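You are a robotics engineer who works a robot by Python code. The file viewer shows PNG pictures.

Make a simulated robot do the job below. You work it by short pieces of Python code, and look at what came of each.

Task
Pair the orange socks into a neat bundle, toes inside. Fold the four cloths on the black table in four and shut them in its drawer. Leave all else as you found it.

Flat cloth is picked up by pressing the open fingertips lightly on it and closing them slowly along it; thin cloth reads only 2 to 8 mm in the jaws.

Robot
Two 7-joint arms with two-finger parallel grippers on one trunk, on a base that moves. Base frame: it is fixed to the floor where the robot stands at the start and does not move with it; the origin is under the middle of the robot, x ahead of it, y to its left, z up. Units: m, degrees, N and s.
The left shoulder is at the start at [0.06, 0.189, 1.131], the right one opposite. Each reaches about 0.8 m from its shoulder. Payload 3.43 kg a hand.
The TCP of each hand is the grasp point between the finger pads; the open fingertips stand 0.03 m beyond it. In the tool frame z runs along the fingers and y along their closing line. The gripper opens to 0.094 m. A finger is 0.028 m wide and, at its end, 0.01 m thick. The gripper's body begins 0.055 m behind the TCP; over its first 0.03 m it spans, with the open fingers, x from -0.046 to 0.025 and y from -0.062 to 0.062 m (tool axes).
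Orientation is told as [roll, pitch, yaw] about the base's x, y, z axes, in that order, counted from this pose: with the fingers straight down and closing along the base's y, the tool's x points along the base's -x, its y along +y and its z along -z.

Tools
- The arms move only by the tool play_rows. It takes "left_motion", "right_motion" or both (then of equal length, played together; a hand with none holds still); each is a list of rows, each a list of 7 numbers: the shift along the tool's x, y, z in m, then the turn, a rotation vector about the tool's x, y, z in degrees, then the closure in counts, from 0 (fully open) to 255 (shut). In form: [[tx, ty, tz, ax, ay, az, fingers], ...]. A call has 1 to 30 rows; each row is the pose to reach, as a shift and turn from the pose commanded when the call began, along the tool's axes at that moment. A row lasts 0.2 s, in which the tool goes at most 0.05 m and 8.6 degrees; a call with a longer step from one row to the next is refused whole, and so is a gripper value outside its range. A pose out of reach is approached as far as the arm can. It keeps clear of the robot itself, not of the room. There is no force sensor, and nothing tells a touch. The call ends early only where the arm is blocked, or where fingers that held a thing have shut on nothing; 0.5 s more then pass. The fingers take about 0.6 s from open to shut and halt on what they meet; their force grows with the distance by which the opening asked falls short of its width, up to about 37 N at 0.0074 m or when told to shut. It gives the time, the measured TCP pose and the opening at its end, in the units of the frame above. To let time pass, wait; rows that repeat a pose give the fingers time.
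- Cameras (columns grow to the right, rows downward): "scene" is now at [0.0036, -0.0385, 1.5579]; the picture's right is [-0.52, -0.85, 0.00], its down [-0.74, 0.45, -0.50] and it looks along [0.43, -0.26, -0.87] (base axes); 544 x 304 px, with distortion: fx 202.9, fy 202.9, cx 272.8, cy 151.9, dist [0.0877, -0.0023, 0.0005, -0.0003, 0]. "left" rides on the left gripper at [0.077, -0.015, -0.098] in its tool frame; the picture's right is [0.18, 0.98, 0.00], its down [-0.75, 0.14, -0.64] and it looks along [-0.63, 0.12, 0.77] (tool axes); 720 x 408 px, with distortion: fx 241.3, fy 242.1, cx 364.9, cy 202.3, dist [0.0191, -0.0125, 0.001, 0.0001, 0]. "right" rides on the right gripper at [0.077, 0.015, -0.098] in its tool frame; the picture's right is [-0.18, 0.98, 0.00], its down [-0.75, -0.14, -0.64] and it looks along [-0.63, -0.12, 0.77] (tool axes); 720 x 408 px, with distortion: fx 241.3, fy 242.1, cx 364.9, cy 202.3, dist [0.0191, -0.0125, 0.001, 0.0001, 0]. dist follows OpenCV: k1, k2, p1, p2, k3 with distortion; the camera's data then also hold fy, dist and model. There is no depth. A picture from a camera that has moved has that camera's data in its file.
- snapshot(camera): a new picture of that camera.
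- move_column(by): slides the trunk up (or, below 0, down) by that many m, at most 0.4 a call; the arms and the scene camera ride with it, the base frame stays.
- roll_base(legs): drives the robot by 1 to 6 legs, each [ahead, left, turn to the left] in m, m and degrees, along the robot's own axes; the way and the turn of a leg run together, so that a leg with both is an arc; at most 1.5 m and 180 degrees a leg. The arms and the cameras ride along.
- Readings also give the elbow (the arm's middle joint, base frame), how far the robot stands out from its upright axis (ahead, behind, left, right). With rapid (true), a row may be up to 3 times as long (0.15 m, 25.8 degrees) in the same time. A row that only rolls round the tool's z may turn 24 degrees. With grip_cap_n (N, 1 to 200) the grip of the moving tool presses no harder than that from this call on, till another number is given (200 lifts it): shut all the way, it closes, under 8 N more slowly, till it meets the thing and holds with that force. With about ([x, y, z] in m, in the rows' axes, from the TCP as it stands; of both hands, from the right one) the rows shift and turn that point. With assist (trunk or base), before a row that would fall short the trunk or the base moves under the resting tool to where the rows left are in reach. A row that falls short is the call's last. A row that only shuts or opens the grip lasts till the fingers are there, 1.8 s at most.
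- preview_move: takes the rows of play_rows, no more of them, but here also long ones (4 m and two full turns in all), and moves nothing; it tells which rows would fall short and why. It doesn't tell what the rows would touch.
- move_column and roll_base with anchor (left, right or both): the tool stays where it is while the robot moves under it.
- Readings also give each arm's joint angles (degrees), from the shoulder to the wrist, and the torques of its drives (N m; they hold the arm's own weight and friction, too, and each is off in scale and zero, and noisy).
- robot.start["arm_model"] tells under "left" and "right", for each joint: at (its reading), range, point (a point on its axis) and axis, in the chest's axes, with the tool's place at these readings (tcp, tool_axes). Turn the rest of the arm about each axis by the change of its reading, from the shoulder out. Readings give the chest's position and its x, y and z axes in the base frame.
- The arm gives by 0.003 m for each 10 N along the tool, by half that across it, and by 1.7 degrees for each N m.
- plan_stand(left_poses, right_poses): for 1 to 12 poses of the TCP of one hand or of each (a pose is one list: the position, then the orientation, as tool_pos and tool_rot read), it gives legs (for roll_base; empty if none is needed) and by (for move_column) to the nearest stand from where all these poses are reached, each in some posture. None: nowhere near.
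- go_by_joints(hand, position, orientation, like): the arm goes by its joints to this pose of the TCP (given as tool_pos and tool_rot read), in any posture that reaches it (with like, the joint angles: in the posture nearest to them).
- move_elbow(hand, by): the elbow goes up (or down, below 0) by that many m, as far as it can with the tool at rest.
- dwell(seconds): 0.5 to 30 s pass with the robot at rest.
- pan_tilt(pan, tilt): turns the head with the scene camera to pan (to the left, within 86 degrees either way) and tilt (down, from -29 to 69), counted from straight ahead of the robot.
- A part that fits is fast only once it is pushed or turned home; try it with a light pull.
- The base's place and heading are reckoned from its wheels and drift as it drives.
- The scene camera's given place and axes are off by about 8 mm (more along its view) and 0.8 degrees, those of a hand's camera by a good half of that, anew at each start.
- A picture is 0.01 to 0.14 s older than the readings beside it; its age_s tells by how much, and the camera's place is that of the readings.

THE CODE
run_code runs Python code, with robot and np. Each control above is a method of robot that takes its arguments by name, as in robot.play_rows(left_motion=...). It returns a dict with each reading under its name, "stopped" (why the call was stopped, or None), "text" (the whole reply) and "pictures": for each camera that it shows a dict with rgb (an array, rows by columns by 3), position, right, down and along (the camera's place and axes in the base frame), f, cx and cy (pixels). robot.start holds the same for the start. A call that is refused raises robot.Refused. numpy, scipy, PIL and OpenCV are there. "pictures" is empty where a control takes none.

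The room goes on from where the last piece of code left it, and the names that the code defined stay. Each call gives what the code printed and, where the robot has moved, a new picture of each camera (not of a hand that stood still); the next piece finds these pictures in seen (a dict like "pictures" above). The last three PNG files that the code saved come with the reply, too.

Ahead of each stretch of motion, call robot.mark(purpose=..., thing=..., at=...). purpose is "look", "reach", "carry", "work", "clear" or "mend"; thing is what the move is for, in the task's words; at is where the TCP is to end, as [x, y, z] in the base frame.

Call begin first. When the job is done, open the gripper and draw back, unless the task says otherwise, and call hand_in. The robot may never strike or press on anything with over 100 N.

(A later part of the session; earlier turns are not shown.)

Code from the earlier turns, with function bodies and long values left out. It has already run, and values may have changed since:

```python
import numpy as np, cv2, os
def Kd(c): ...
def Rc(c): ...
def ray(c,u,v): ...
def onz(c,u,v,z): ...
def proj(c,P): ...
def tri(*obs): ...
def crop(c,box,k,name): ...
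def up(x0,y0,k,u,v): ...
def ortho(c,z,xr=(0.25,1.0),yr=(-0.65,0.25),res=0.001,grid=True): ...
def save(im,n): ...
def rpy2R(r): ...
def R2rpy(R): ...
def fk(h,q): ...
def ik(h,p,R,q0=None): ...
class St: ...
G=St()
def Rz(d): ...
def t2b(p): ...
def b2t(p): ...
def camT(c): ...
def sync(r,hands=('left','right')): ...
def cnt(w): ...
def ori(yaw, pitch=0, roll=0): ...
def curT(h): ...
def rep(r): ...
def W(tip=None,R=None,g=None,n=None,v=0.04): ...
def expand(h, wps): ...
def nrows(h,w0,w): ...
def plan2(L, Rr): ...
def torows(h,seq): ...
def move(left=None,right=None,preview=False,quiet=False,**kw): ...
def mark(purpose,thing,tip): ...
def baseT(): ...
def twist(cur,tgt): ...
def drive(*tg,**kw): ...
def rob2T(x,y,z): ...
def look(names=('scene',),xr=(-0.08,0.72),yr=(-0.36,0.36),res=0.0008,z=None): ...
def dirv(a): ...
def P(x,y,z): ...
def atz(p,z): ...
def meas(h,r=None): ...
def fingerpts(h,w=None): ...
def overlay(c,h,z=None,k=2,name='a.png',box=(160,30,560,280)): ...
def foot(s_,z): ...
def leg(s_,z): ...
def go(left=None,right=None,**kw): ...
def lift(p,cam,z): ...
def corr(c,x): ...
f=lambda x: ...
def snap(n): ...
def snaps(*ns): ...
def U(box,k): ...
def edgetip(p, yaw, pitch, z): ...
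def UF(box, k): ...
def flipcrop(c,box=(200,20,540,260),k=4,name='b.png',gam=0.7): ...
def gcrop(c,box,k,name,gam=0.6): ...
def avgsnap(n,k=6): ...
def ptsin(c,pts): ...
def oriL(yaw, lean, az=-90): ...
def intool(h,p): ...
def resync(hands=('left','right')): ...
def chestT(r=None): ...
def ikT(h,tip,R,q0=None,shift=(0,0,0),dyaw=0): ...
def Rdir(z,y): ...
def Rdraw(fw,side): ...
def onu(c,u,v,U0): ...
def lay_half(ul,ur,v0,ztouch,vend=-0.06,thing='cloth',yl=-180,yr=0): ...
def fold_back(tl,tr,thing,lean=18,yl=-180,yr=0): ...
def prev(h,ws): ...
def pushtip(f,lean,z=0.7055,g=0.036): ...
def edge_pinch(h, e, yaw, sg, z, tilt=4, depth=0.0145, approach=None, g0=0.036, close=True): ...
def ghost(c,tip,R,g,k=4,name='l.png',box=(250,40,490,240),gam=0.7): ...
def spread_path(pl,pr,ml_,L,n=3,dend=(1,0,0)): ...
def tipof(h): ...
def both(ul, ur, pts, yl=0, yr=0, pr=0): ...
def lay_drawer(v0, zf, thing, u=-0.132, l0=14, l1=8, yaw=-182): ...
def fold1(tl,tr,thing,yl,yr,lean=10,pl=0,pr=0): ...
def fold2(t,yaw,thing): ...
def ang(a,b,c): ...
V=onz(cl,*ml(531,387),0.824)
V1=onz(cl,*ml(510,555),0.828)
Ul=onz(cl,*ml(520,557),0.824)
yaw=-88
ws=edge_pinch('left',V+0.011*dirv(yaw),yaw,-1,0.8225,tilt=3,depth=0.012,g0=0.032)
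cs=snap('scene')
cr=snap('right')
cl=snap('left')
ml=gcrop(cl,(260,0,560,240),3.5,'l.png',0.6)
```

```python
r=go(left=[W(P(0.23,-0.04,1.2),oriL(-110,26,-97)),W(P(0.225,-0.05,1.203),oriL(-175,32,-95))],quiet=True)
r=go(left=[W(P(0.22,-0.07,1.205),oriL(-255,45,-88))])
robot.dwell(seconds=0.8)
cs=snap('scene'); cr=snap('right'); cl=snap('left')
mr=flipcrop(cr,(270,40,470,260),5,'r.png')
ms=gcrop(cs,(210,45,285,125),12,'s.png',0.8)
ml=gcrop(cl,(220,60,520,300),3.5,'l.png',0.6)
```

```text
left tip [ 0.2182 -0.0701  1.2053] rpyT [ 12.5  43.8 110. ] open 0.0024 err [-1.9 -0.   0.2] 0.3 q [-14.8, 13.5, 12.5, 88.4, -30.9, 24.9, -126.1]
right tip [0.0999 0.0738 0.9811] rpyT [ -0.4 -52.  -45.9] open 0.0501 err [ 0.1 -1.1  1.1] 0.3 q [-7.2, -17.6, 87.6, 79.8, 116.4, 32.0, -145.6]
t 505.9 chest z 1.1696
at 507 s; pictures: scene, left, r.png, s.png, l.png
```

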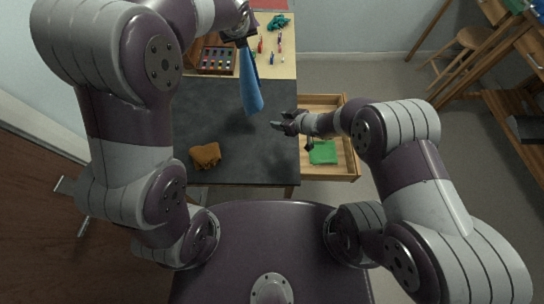

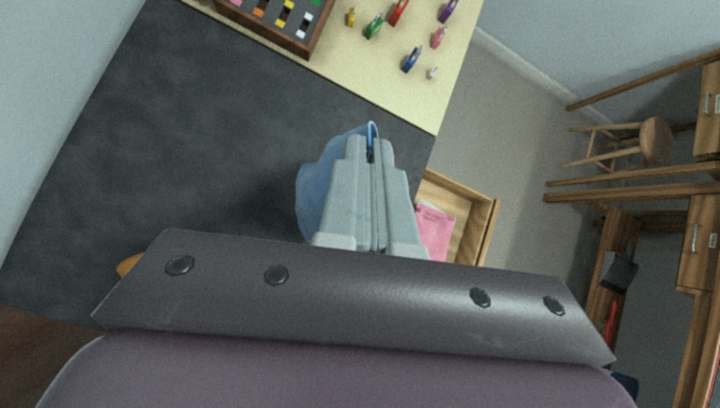

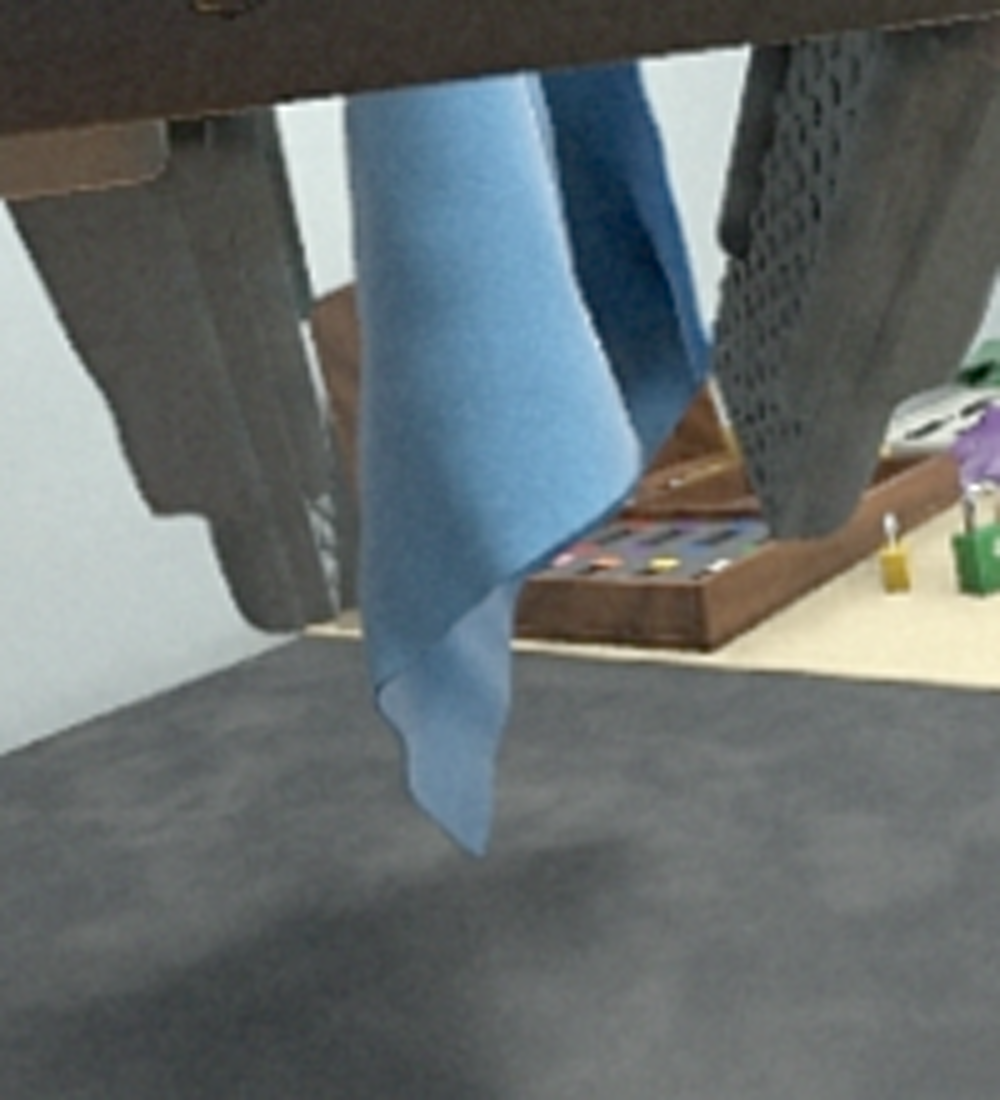

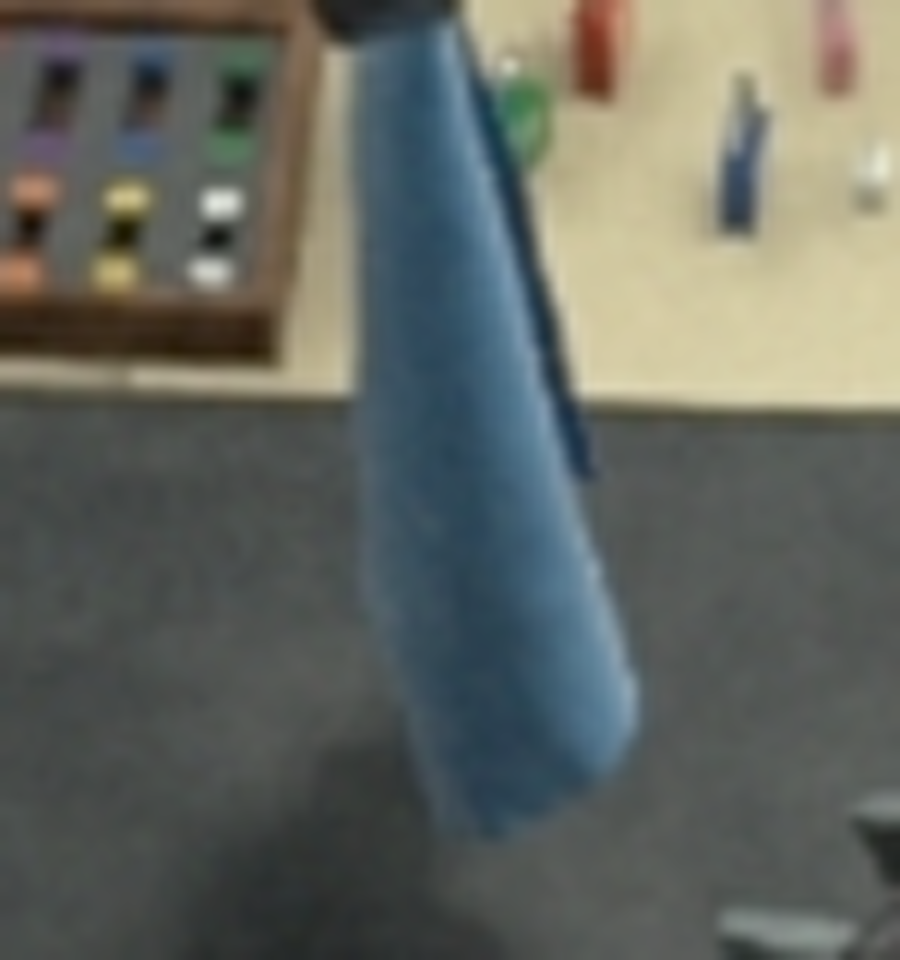

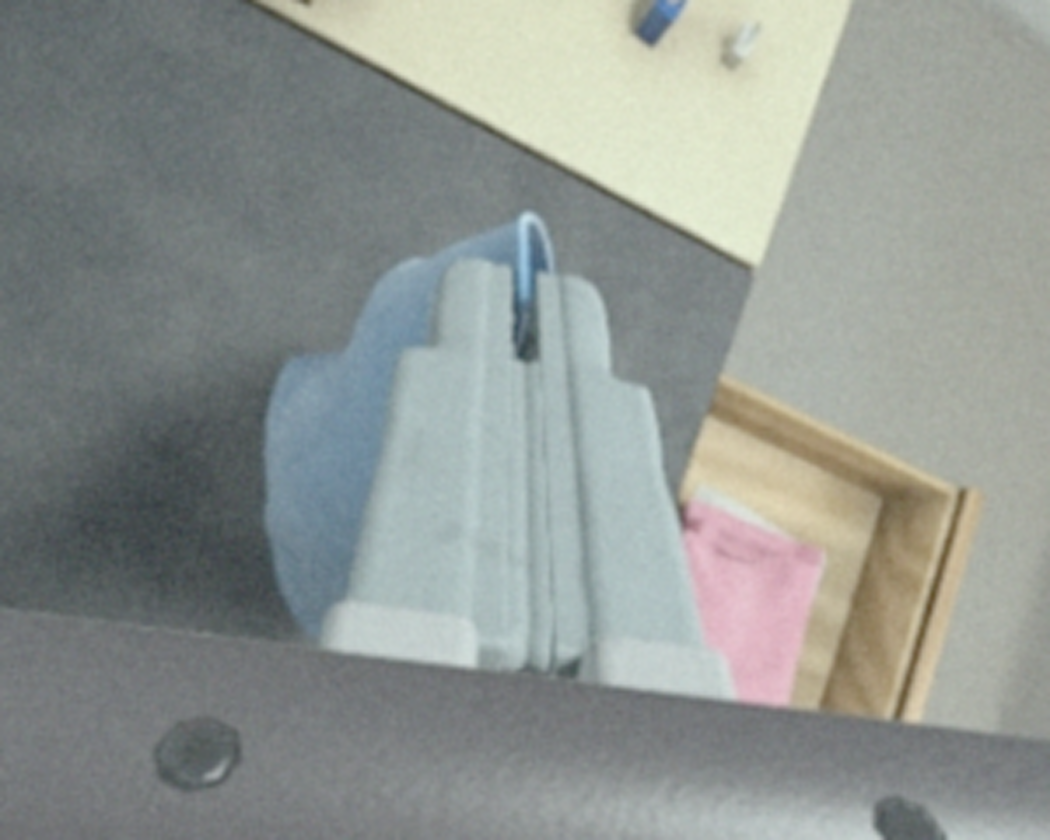

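```python
ws=[W(P(0.21,-0.09,1.215),ori(108,-72,-6))]
print(prev('left',ws))
r=go(left=ws)
robot.dwell(seconds=0.8)
cs=snap('scene'); cr=snap('right')
mr=flipcrop(cr,(270,40,470,260),5,'r.png')
ms=gcrop(cs,(210,45,285,125),12,'s.png',0.8)
```

```text
every row is in reach
left tip [ 0.2079 -0.0889  1.2156] rpyT [ -6.2  72.2 107.7] open 0.0024 err [-2.1  1.1  0.5] 0.2 q [-28.3, 12.7, 33.9, 77.4, -95.2, 49.9, -62.0]
right tip [0.0999 0.0741 0.9815] rpyT [ -0.4 -52.1 -45.9] open 0.0501 err [ 0.  -0.8  1.4] 0.3 q [-7.2, -17.5, 88.0, 79.5, 116.7, 32.1, -145.9]
t 511.8 chest z 1.1716
at 513 s; pictures: scene, left, r.png, s.png
```

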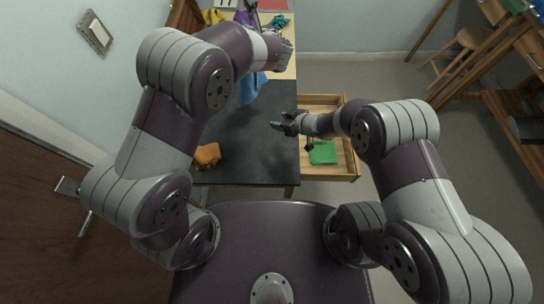

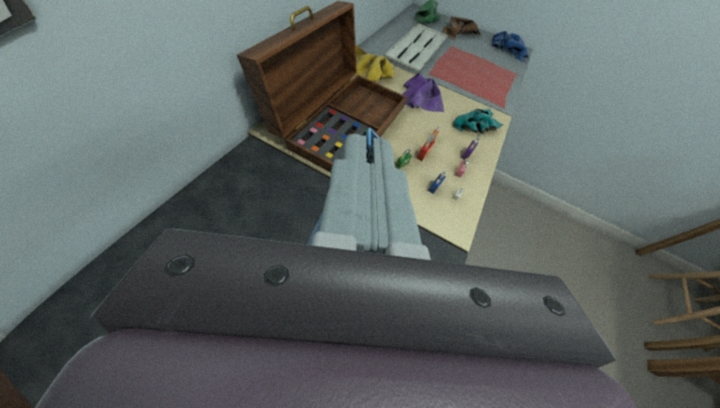

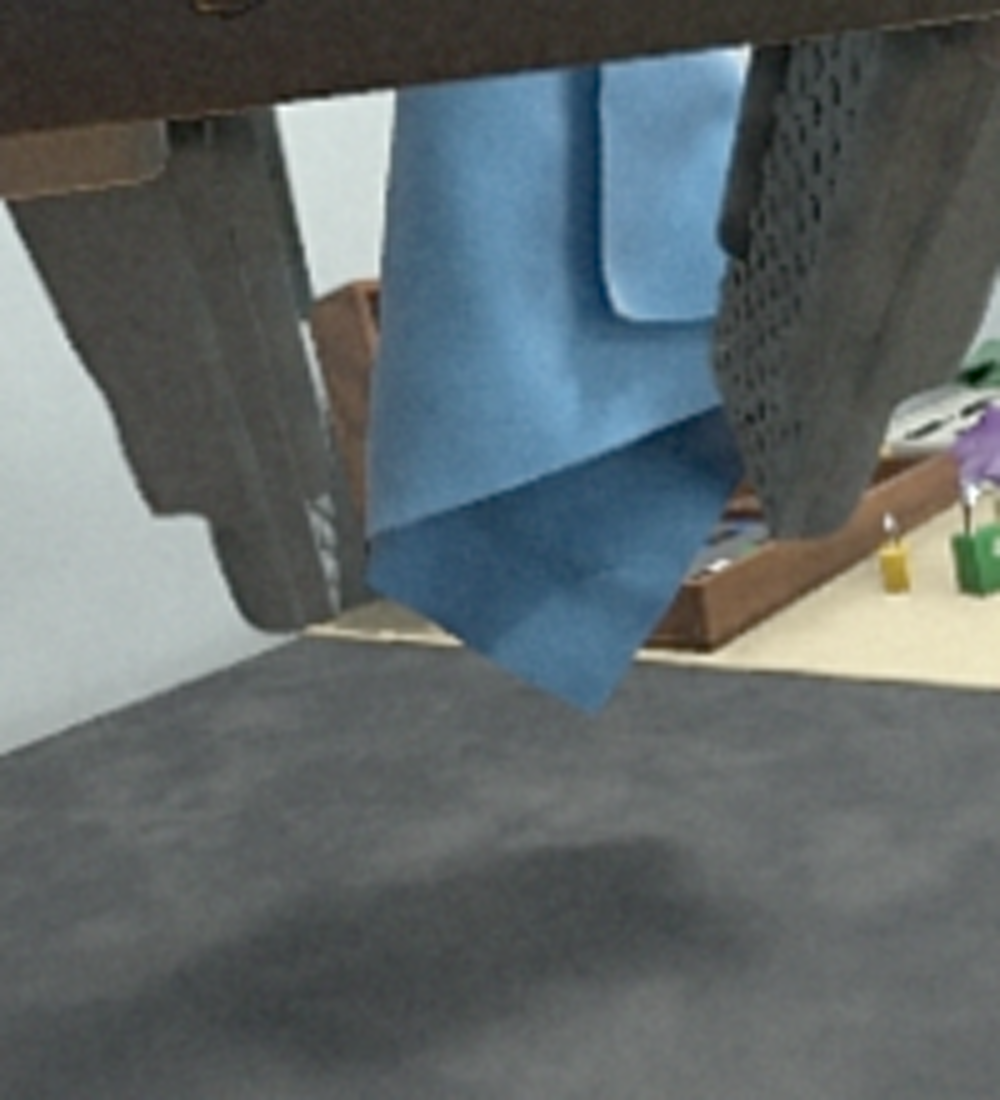

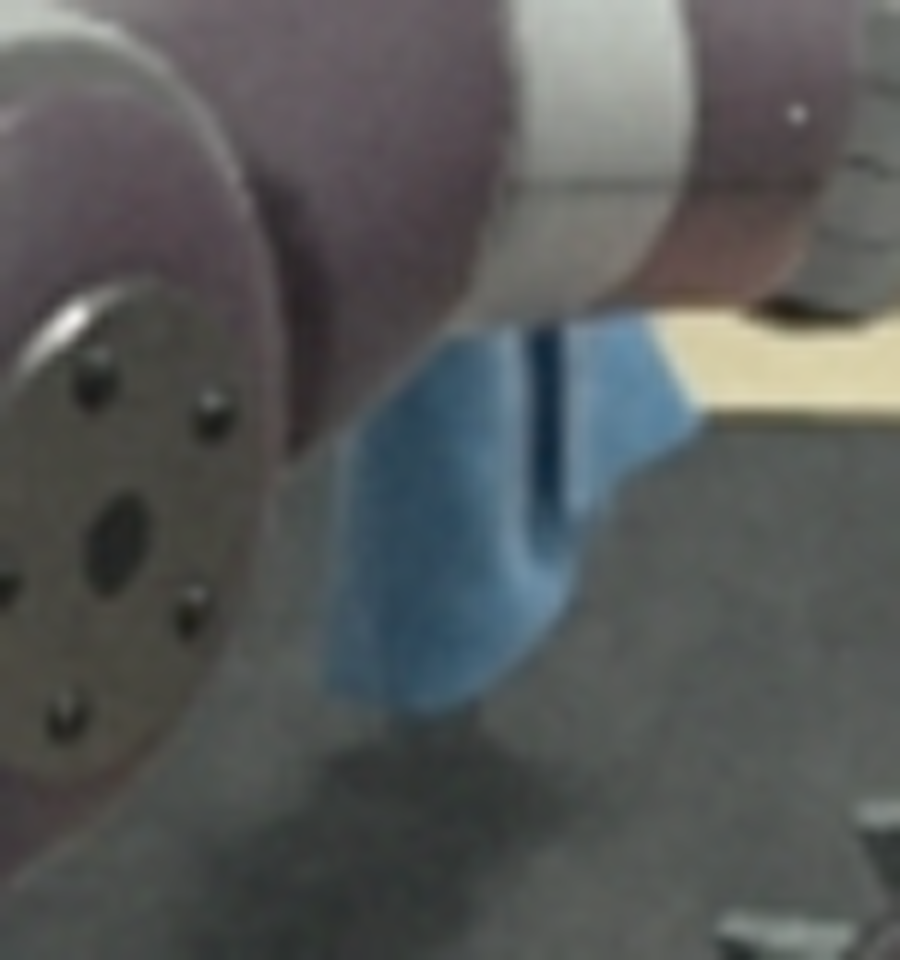

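```python
print(tri((cr,*mr(620,318)),(cs,*ms(580,530))))
r=go(left=[W(P(0.225,-0.06,1.21),ori(100,-54,0))])
robot.dwell(seconds=0.8)
cs=snap('scene'); cr=snap('right')
mr=flipcrop(cr,(270,40,470,260),5,'r.png')
ms=gcrop(cs,(210,45,285,125),12,'s.png',0.8)
```

```text
(array([ 0.17383286, -0.07116412,  0.99646129]), [0.0009, 0.0009])
left tip [ 0.2232 -0.0594  1.2103] rpyT [-0.6 54.  99.4] open 0.0024 err [-1.9  0.6  0.3] 0.4 q [-19.3, 6.5, 21.7, 91.5, -68.2, 26.0, -95.5]
right tip [0.0999 0.0736 0.9811] rpyT [ -0.3 -52.  -45.9] open 0.0501 err [ 0.  -1.3  1.1] 0.2 q [-7.2, -17.3, 87.9, 79.4, 116.6, 32.1, -145.9]
t 515.7 chest z 1.1716
at 517 s; pictures: scene, left, r.png, s.png
```

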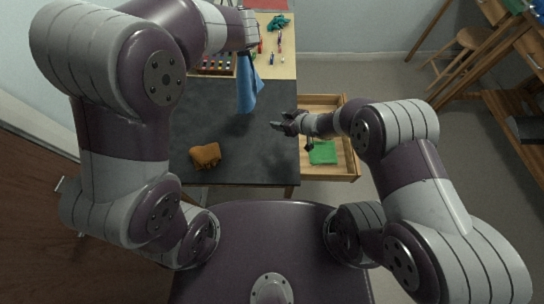

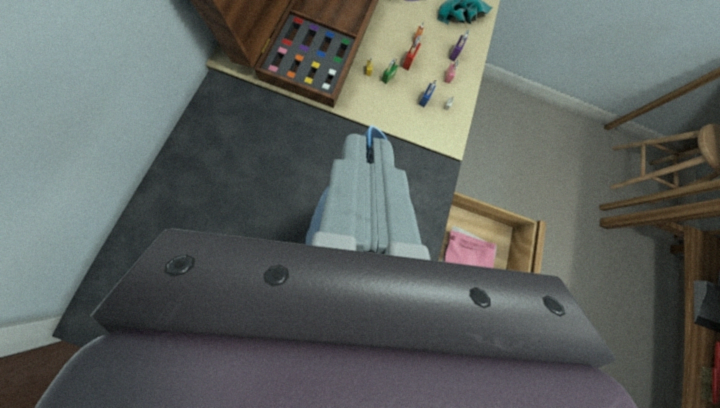

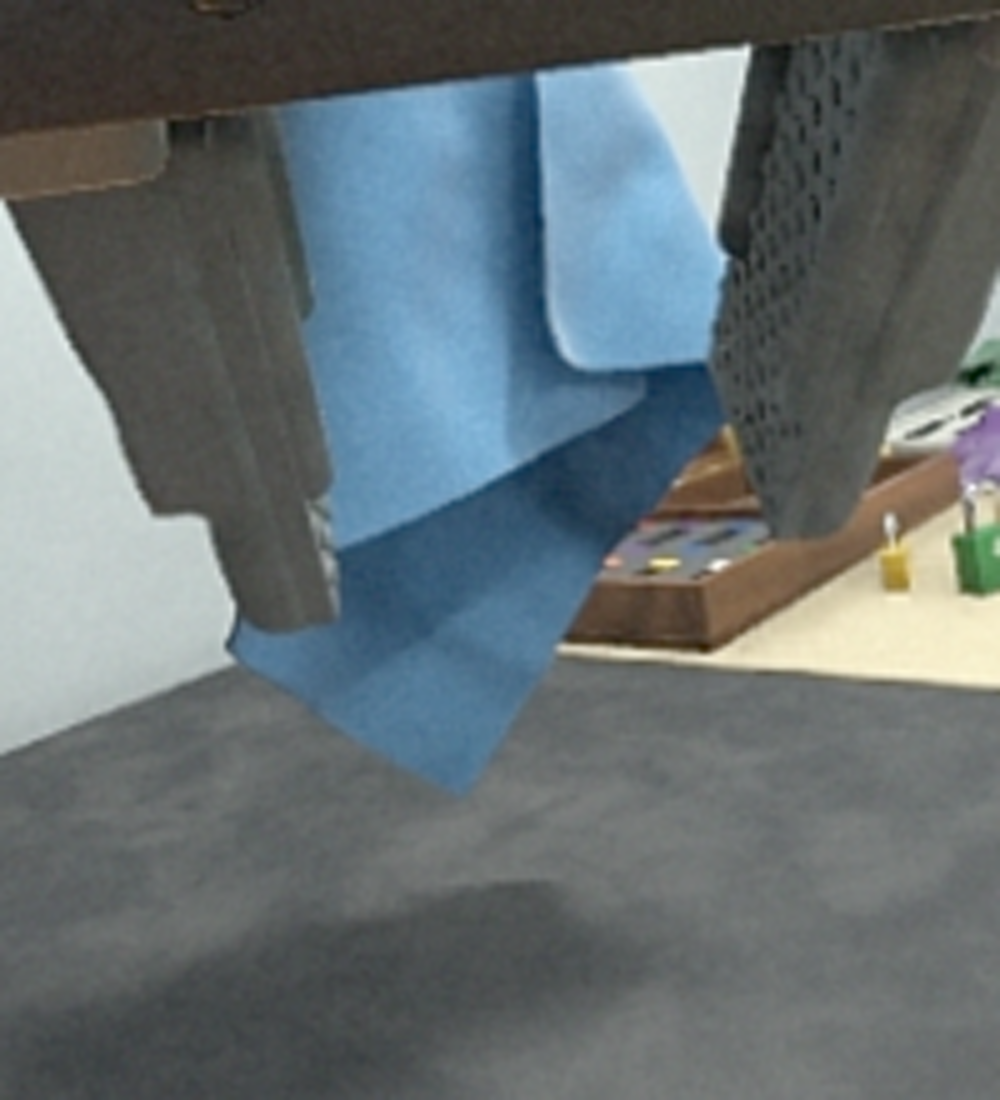

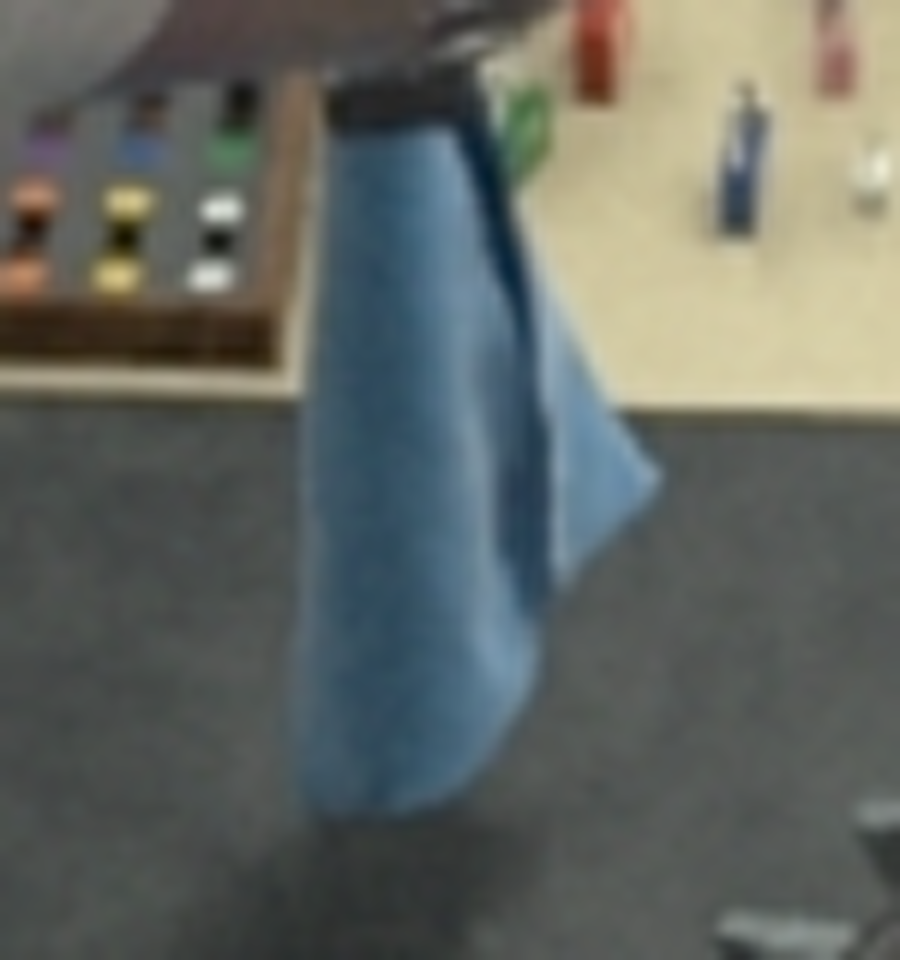

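```python
C,e=tri((cr,*mr(572,364)),(cs,*ms(560,597))); print(C,e)
o,d=ray(cs,*ms(660,478))
for z in (0.995,0.99,0.985,0.98): q=onz(cs,*ms(660,478),z); print(q.round(3),((np.array([470,260])-proj(cr,q[None])[0]-0.5)*5).round())
print('edge',tri((cr,*mr(543,200)),(cs,*ms(545,480))))
print('inner corner',[onz(cr,*mr(645,395),z).round(3) for z in (0.985,0.98)])
for yaw in (-75,-90,-100):
    R=ori(yaw,45); t=C+0.016*dirv(-100)+P(0,0,0.006)
    print(yaw,prev('right',[W(t-0.05*dirv(yaw)+P(0,0,0.01),R,g=0.02),W(t)])[:200])
```

```text
[ 0.1799673  -0.05279701  0.98619786] [0.0009, 0.0009]
[ 0.146 -0.097  0.995] [767. 301.]
[ 0.147 -0.102  0.99 ] [777. 319.]
[ 0.147 -0.107  0.985] [788. 336.]
[ 0.147 -0.112  0.98 ] [798. 353.]
edge (array([ 0.18384428, -0.05973121,  1.02906644]), [0.0016, 0.0016])
inner corner [array([0.108, 0.029, 0.985]), array([ 0.142, -0.025,  0.98 ])]
-75 every row is in reach
-90 right hand would fall short: row 3, 4, 5, 6, 7, 8 (row 3: joint 2, 3, 5 at its end (1 is at the shoulder); short by 0.008 m and 3.0 degrees; another posture of the arm reaches the last pose; with assi
-100 right hand would fall short: row 3, 4, 5, 6, 7, 8, 9 (row 3: joint 2, 5 at its end (1 is at the shoulder); short by 0.01 m and 4.0 degrees; another posture of the arm reaches the last pose; with assis
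at 520 s; pictures: scene
```

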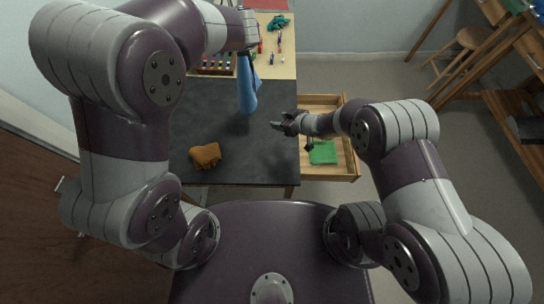

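```python
for R in (oriL(135,52,-52),oriL(135,50,-60),oriL(130,50,-62)):
    print(prev('left',[W(P(0.235,-0.06,1.21),R)])[:200])
r=go(left=[W(P(0.235,-0.06,1.21),oriL(135,50,-58))],right=[W(P(0.15,0.02,1.0),ori(-68,46),g=0.04,v=0.025)])
robot.dwell(seconds=0.8)
cs=snap('scene'); cr=snap('right')
mr=flipcrop(cr,(270,40,470,260),5,'r.png')
ms=gcrop(cs,(210,45,285,125),12,'s.png',0.8)
```

```text
every row is in reach
every row is in reach
every row is in reach
left tip [ 0.2327 -0.0588  1.2101] rpyT [ 14.7  48.6 141.3] open 0.0024 err [-2.3  1.2  0. ] 0.4 q [-24.5, 18.2, 14.5, 80.4, -56.7, 50.6, -78.6]
right tip [0.1499 0.0194 1.0012] rpyT [ -0.1 -46.2 -68. ] open 0.0391 err [-0.1 -0.5  1.2] 0.2 q [-26.0, -16.8, 95.4, 53.3, 125.7, -3.1, -123.5]
t 523.2 chest z 1.17
at 524 s; pictures: scene, right, left, r.png, s.png
```

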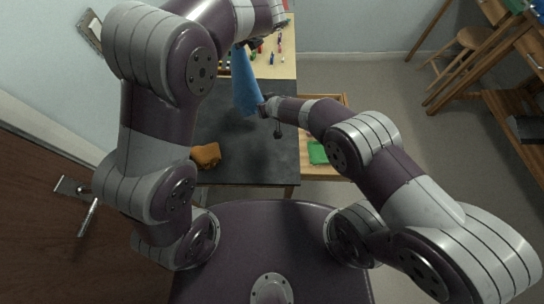

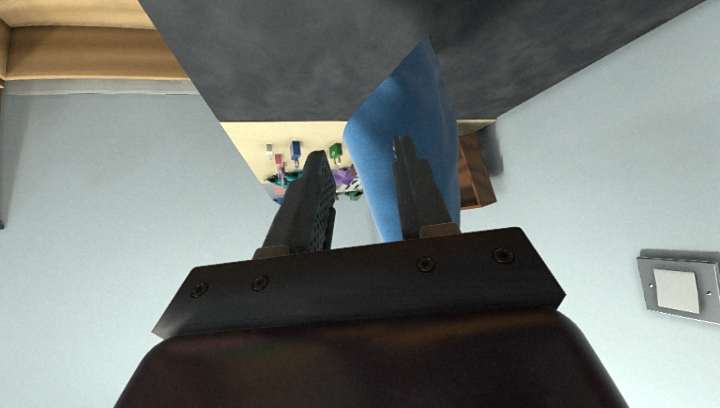

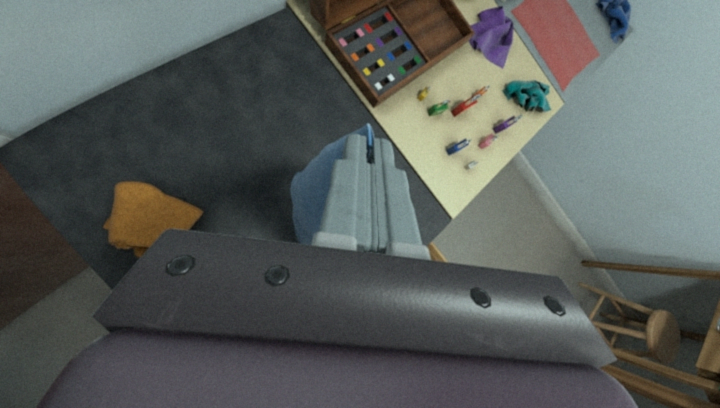

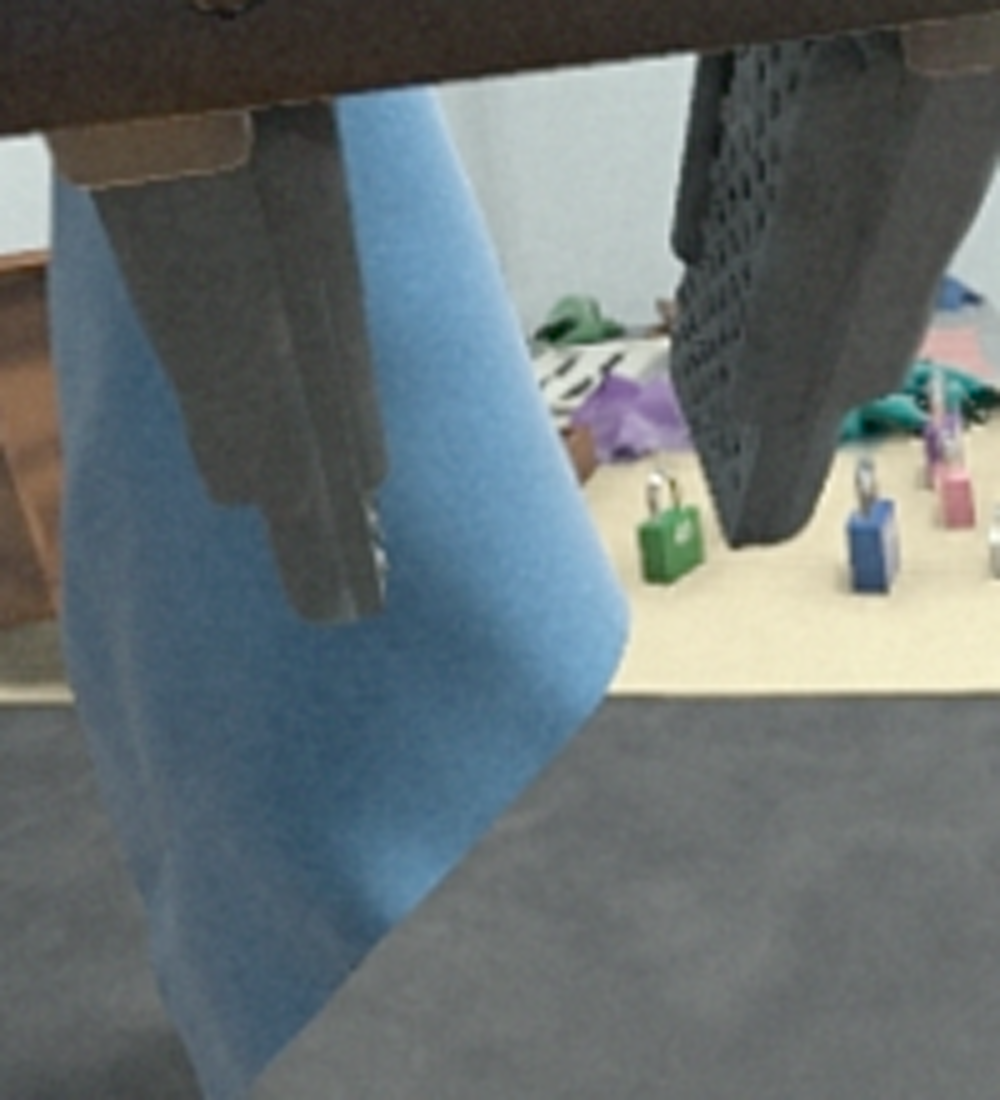

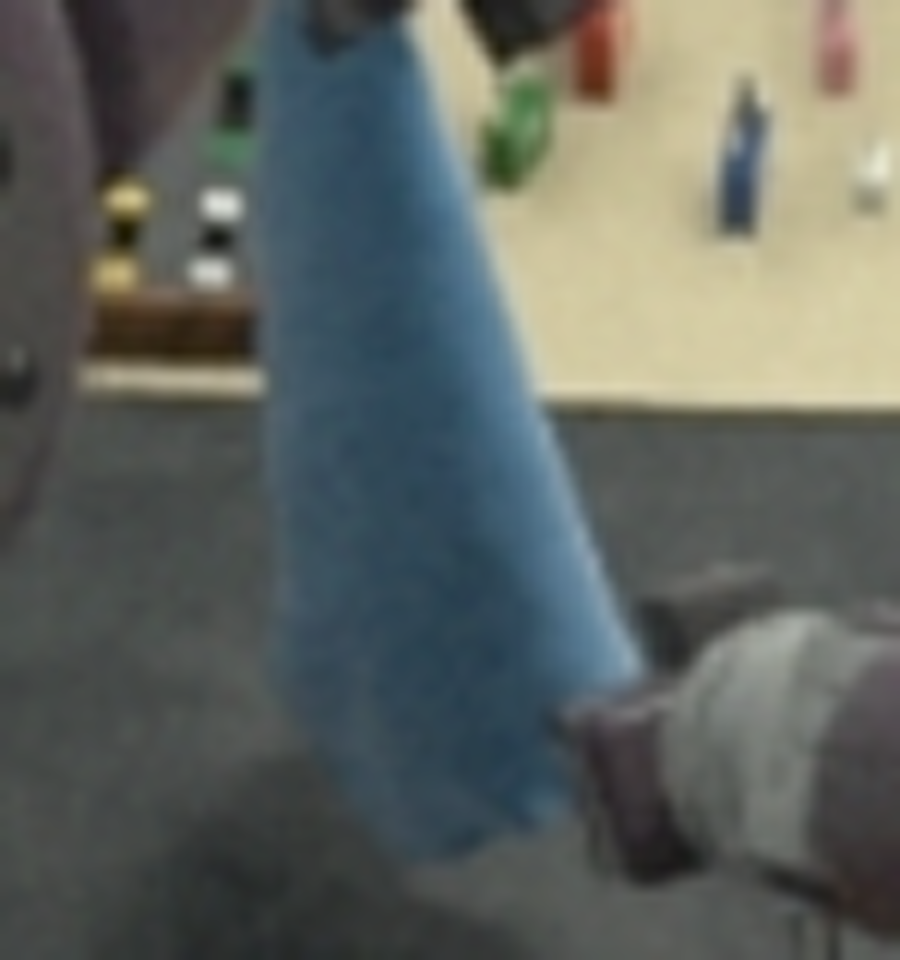

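```python
r=go(left=[W(P(0.23,-0.04,1.205),oriL(-272,45,-104))],right=[W(P(0.095,0.0,0.99),ori(-40,48),g=0.045,v=0.025)])
robot.dwell(seconds=0.8)
cs=snap('scene'); cr=snap('right')
mr=flipcrop(cr,(270,40,470,260),5,'r.png')
ms=gcrop(cs,(210,45,285,125),12,'s.png',0.8)
```

```text
6 rows; left hand would fall short: row 6 (row 6: joint 7 at its end (1 is at the shoulder); short by 0.001 m and 3.0 degrees; another posture of the arm reaches the last pose; with assist the robot looks for a place from which the rows are in reach)
Traceback (most recent call last):
  File "code189", line 1, in <module>
    r=go(left=[W(P(0.23,-0.04,1.205),oriL(-272,45,-104))],right=[W(P(0.095,0.0,0.99),ori(-40,48),g=0.045,v=0.025)])
  File "code22", line 12, in go
    print(N,'rows;',pr['text'][:900]); raise RuntimeError('preview failed, nothing moved')
                                       ^^^^^^^^^^^^^^^^^^^^^^^^^^^^^^^^^^^^^^^^^^^^^^^^^^^
RuntimeError: preview failed, nothing moved
at 526 s; pictures: scene
```

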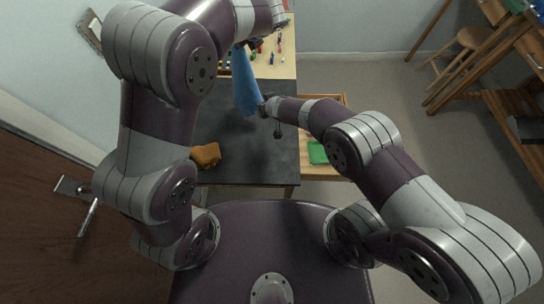

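```python
r=go(left=[W(P(0.23,-0.04,1.205),oriL(-266,45,-97))],right=[W(P(0.095,0.0,0.99),ori(-40,48),g=0.045,v=0.025)])
robot.dwell(seconds=0.8)
cs=snap('scene'); cr=snap('right')
mr=flipcrop(cr,(270,40,470,260),5,'r.png')
ms=gcrop(cs,(210,45,285,125),12,'s.png',0.8)
```

```text
left tip [ 0.2287 -0.0399  1.2056] rpyT [10.8 44.1 98.4] open 0.0025 err [-1.3  0.1  0.6] 0.1 q [-10.4, 10.4, 6.1, 101.6, -9.7, 17.0, -156.9]
right tip [ 9.430e-02 -7.000e-04  9.908e-01] rpyT [ -0.4 -48.2 -40. ] open 0.0451 err [-0.6 -0.5  0.7] 0.4 q [-3.8, 6.6, 66.2, 69.6, 90.3, 32.6, -125.6]
t 527.5 chest z 1.17
at 529 s; pictures: scene, right, left, r.png, s.png
```

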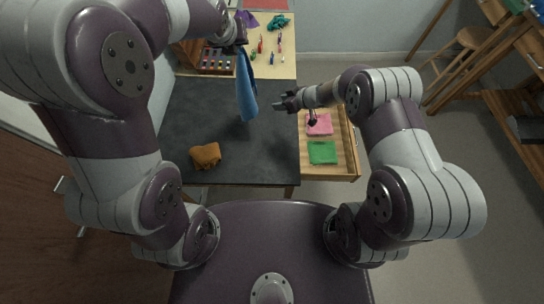

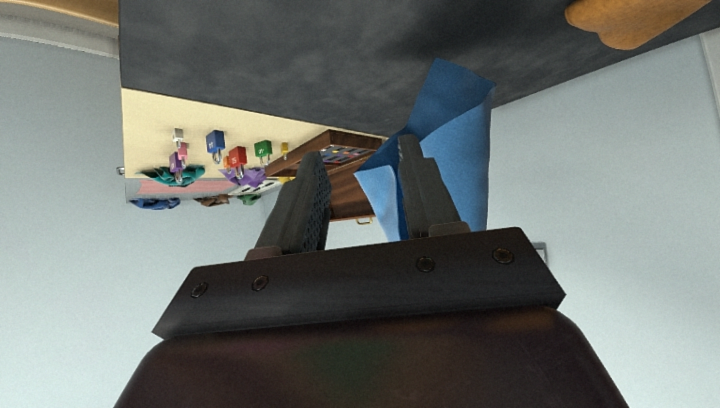

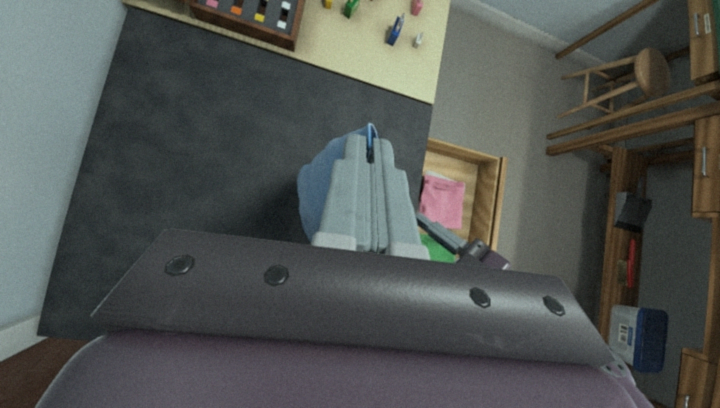

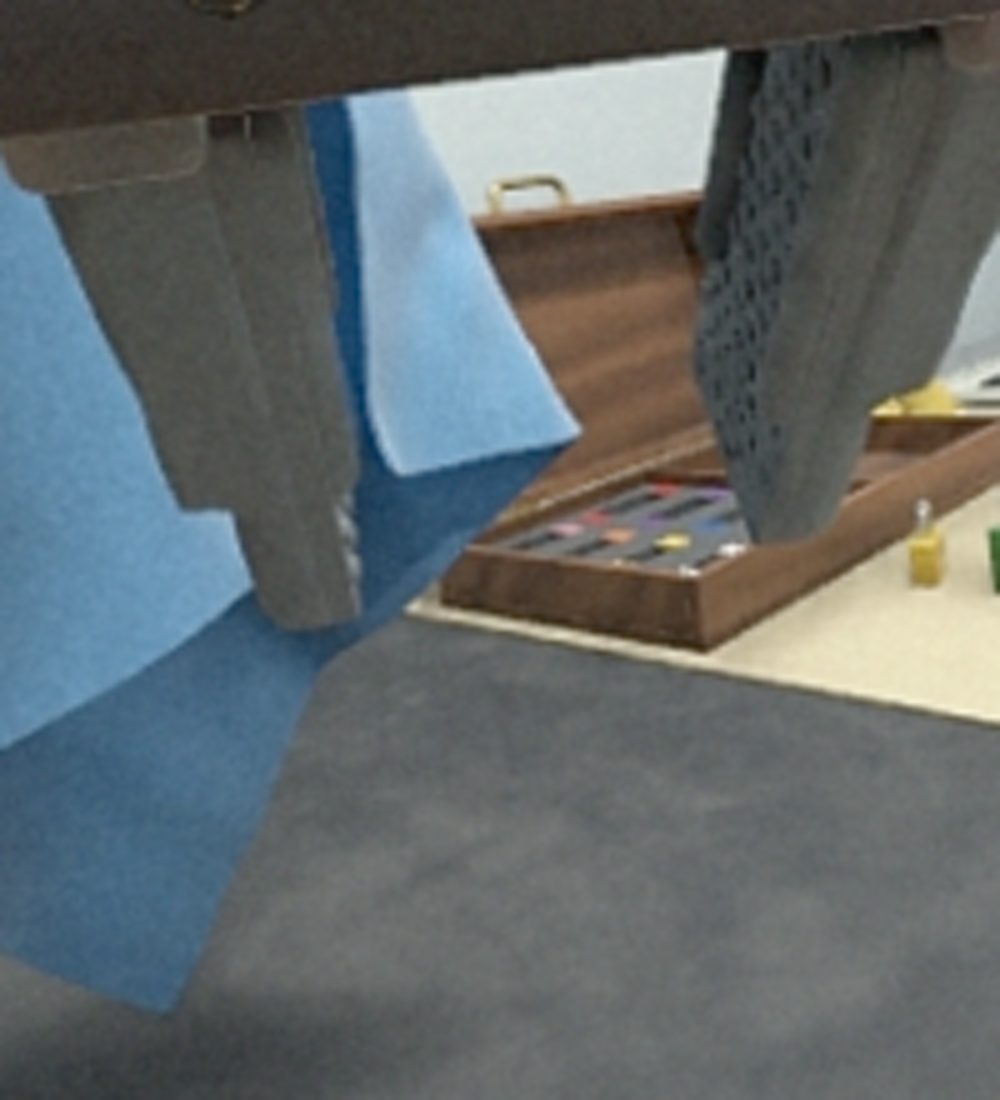

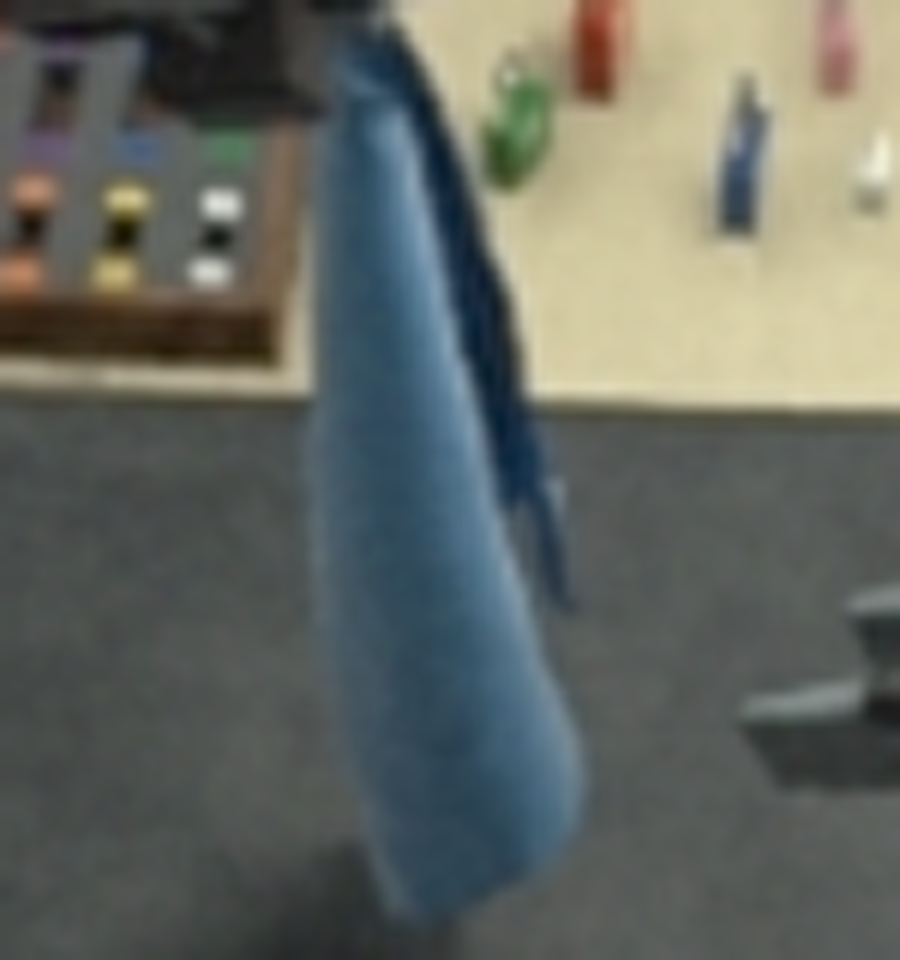

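```python
print(tipof('left'), tipof('right'))
print(mr(400,474), ms(572,610))
```

```text
[ 0.23  -0.04   1.205] [9.5000000e-02 6.9388939e-18 9.9000000e-01]
(389.4, 164.6) (257.2083333333333, 95.375)
at 529 s; pictures: none, as the robot has not moved
```

```python
np.set_printoptions(suppress=True,precision=4)
print(tri((cr,*mr(400,474)),(cs,*ms(572,610))))
print(tri((cr,*mr(578,432)),(cs,*ms(555,485))))
cr=snap('right'); cs=snap('scene'); cl=snap('left')
mr=flipcrop(cr,(250,40,490,240),5,'a.png',0.6)
ms=gcrop(cs,(200,20,340,140),8,'b.png',0.6)
save(cv2.resize(cl['rgb'],None,fx=1.5,fy=1.5),'c.png')
print(cr['position'],cs['position'],cl['position'])
```

```text
(array([ 0.1775, -0.0535,  0.9758]), [0.0009, 0.0009])
(array([ 0.1847, -0.117 ,  0.9705]), [0.0003, 0.0003])
[-0.0088  0.1044  1.0195] [0.1266 0.5414 1.6166] [ 0.261  -0.0002  1.3471]
at 529 s; pictures: a.png, b.png, c.png
```

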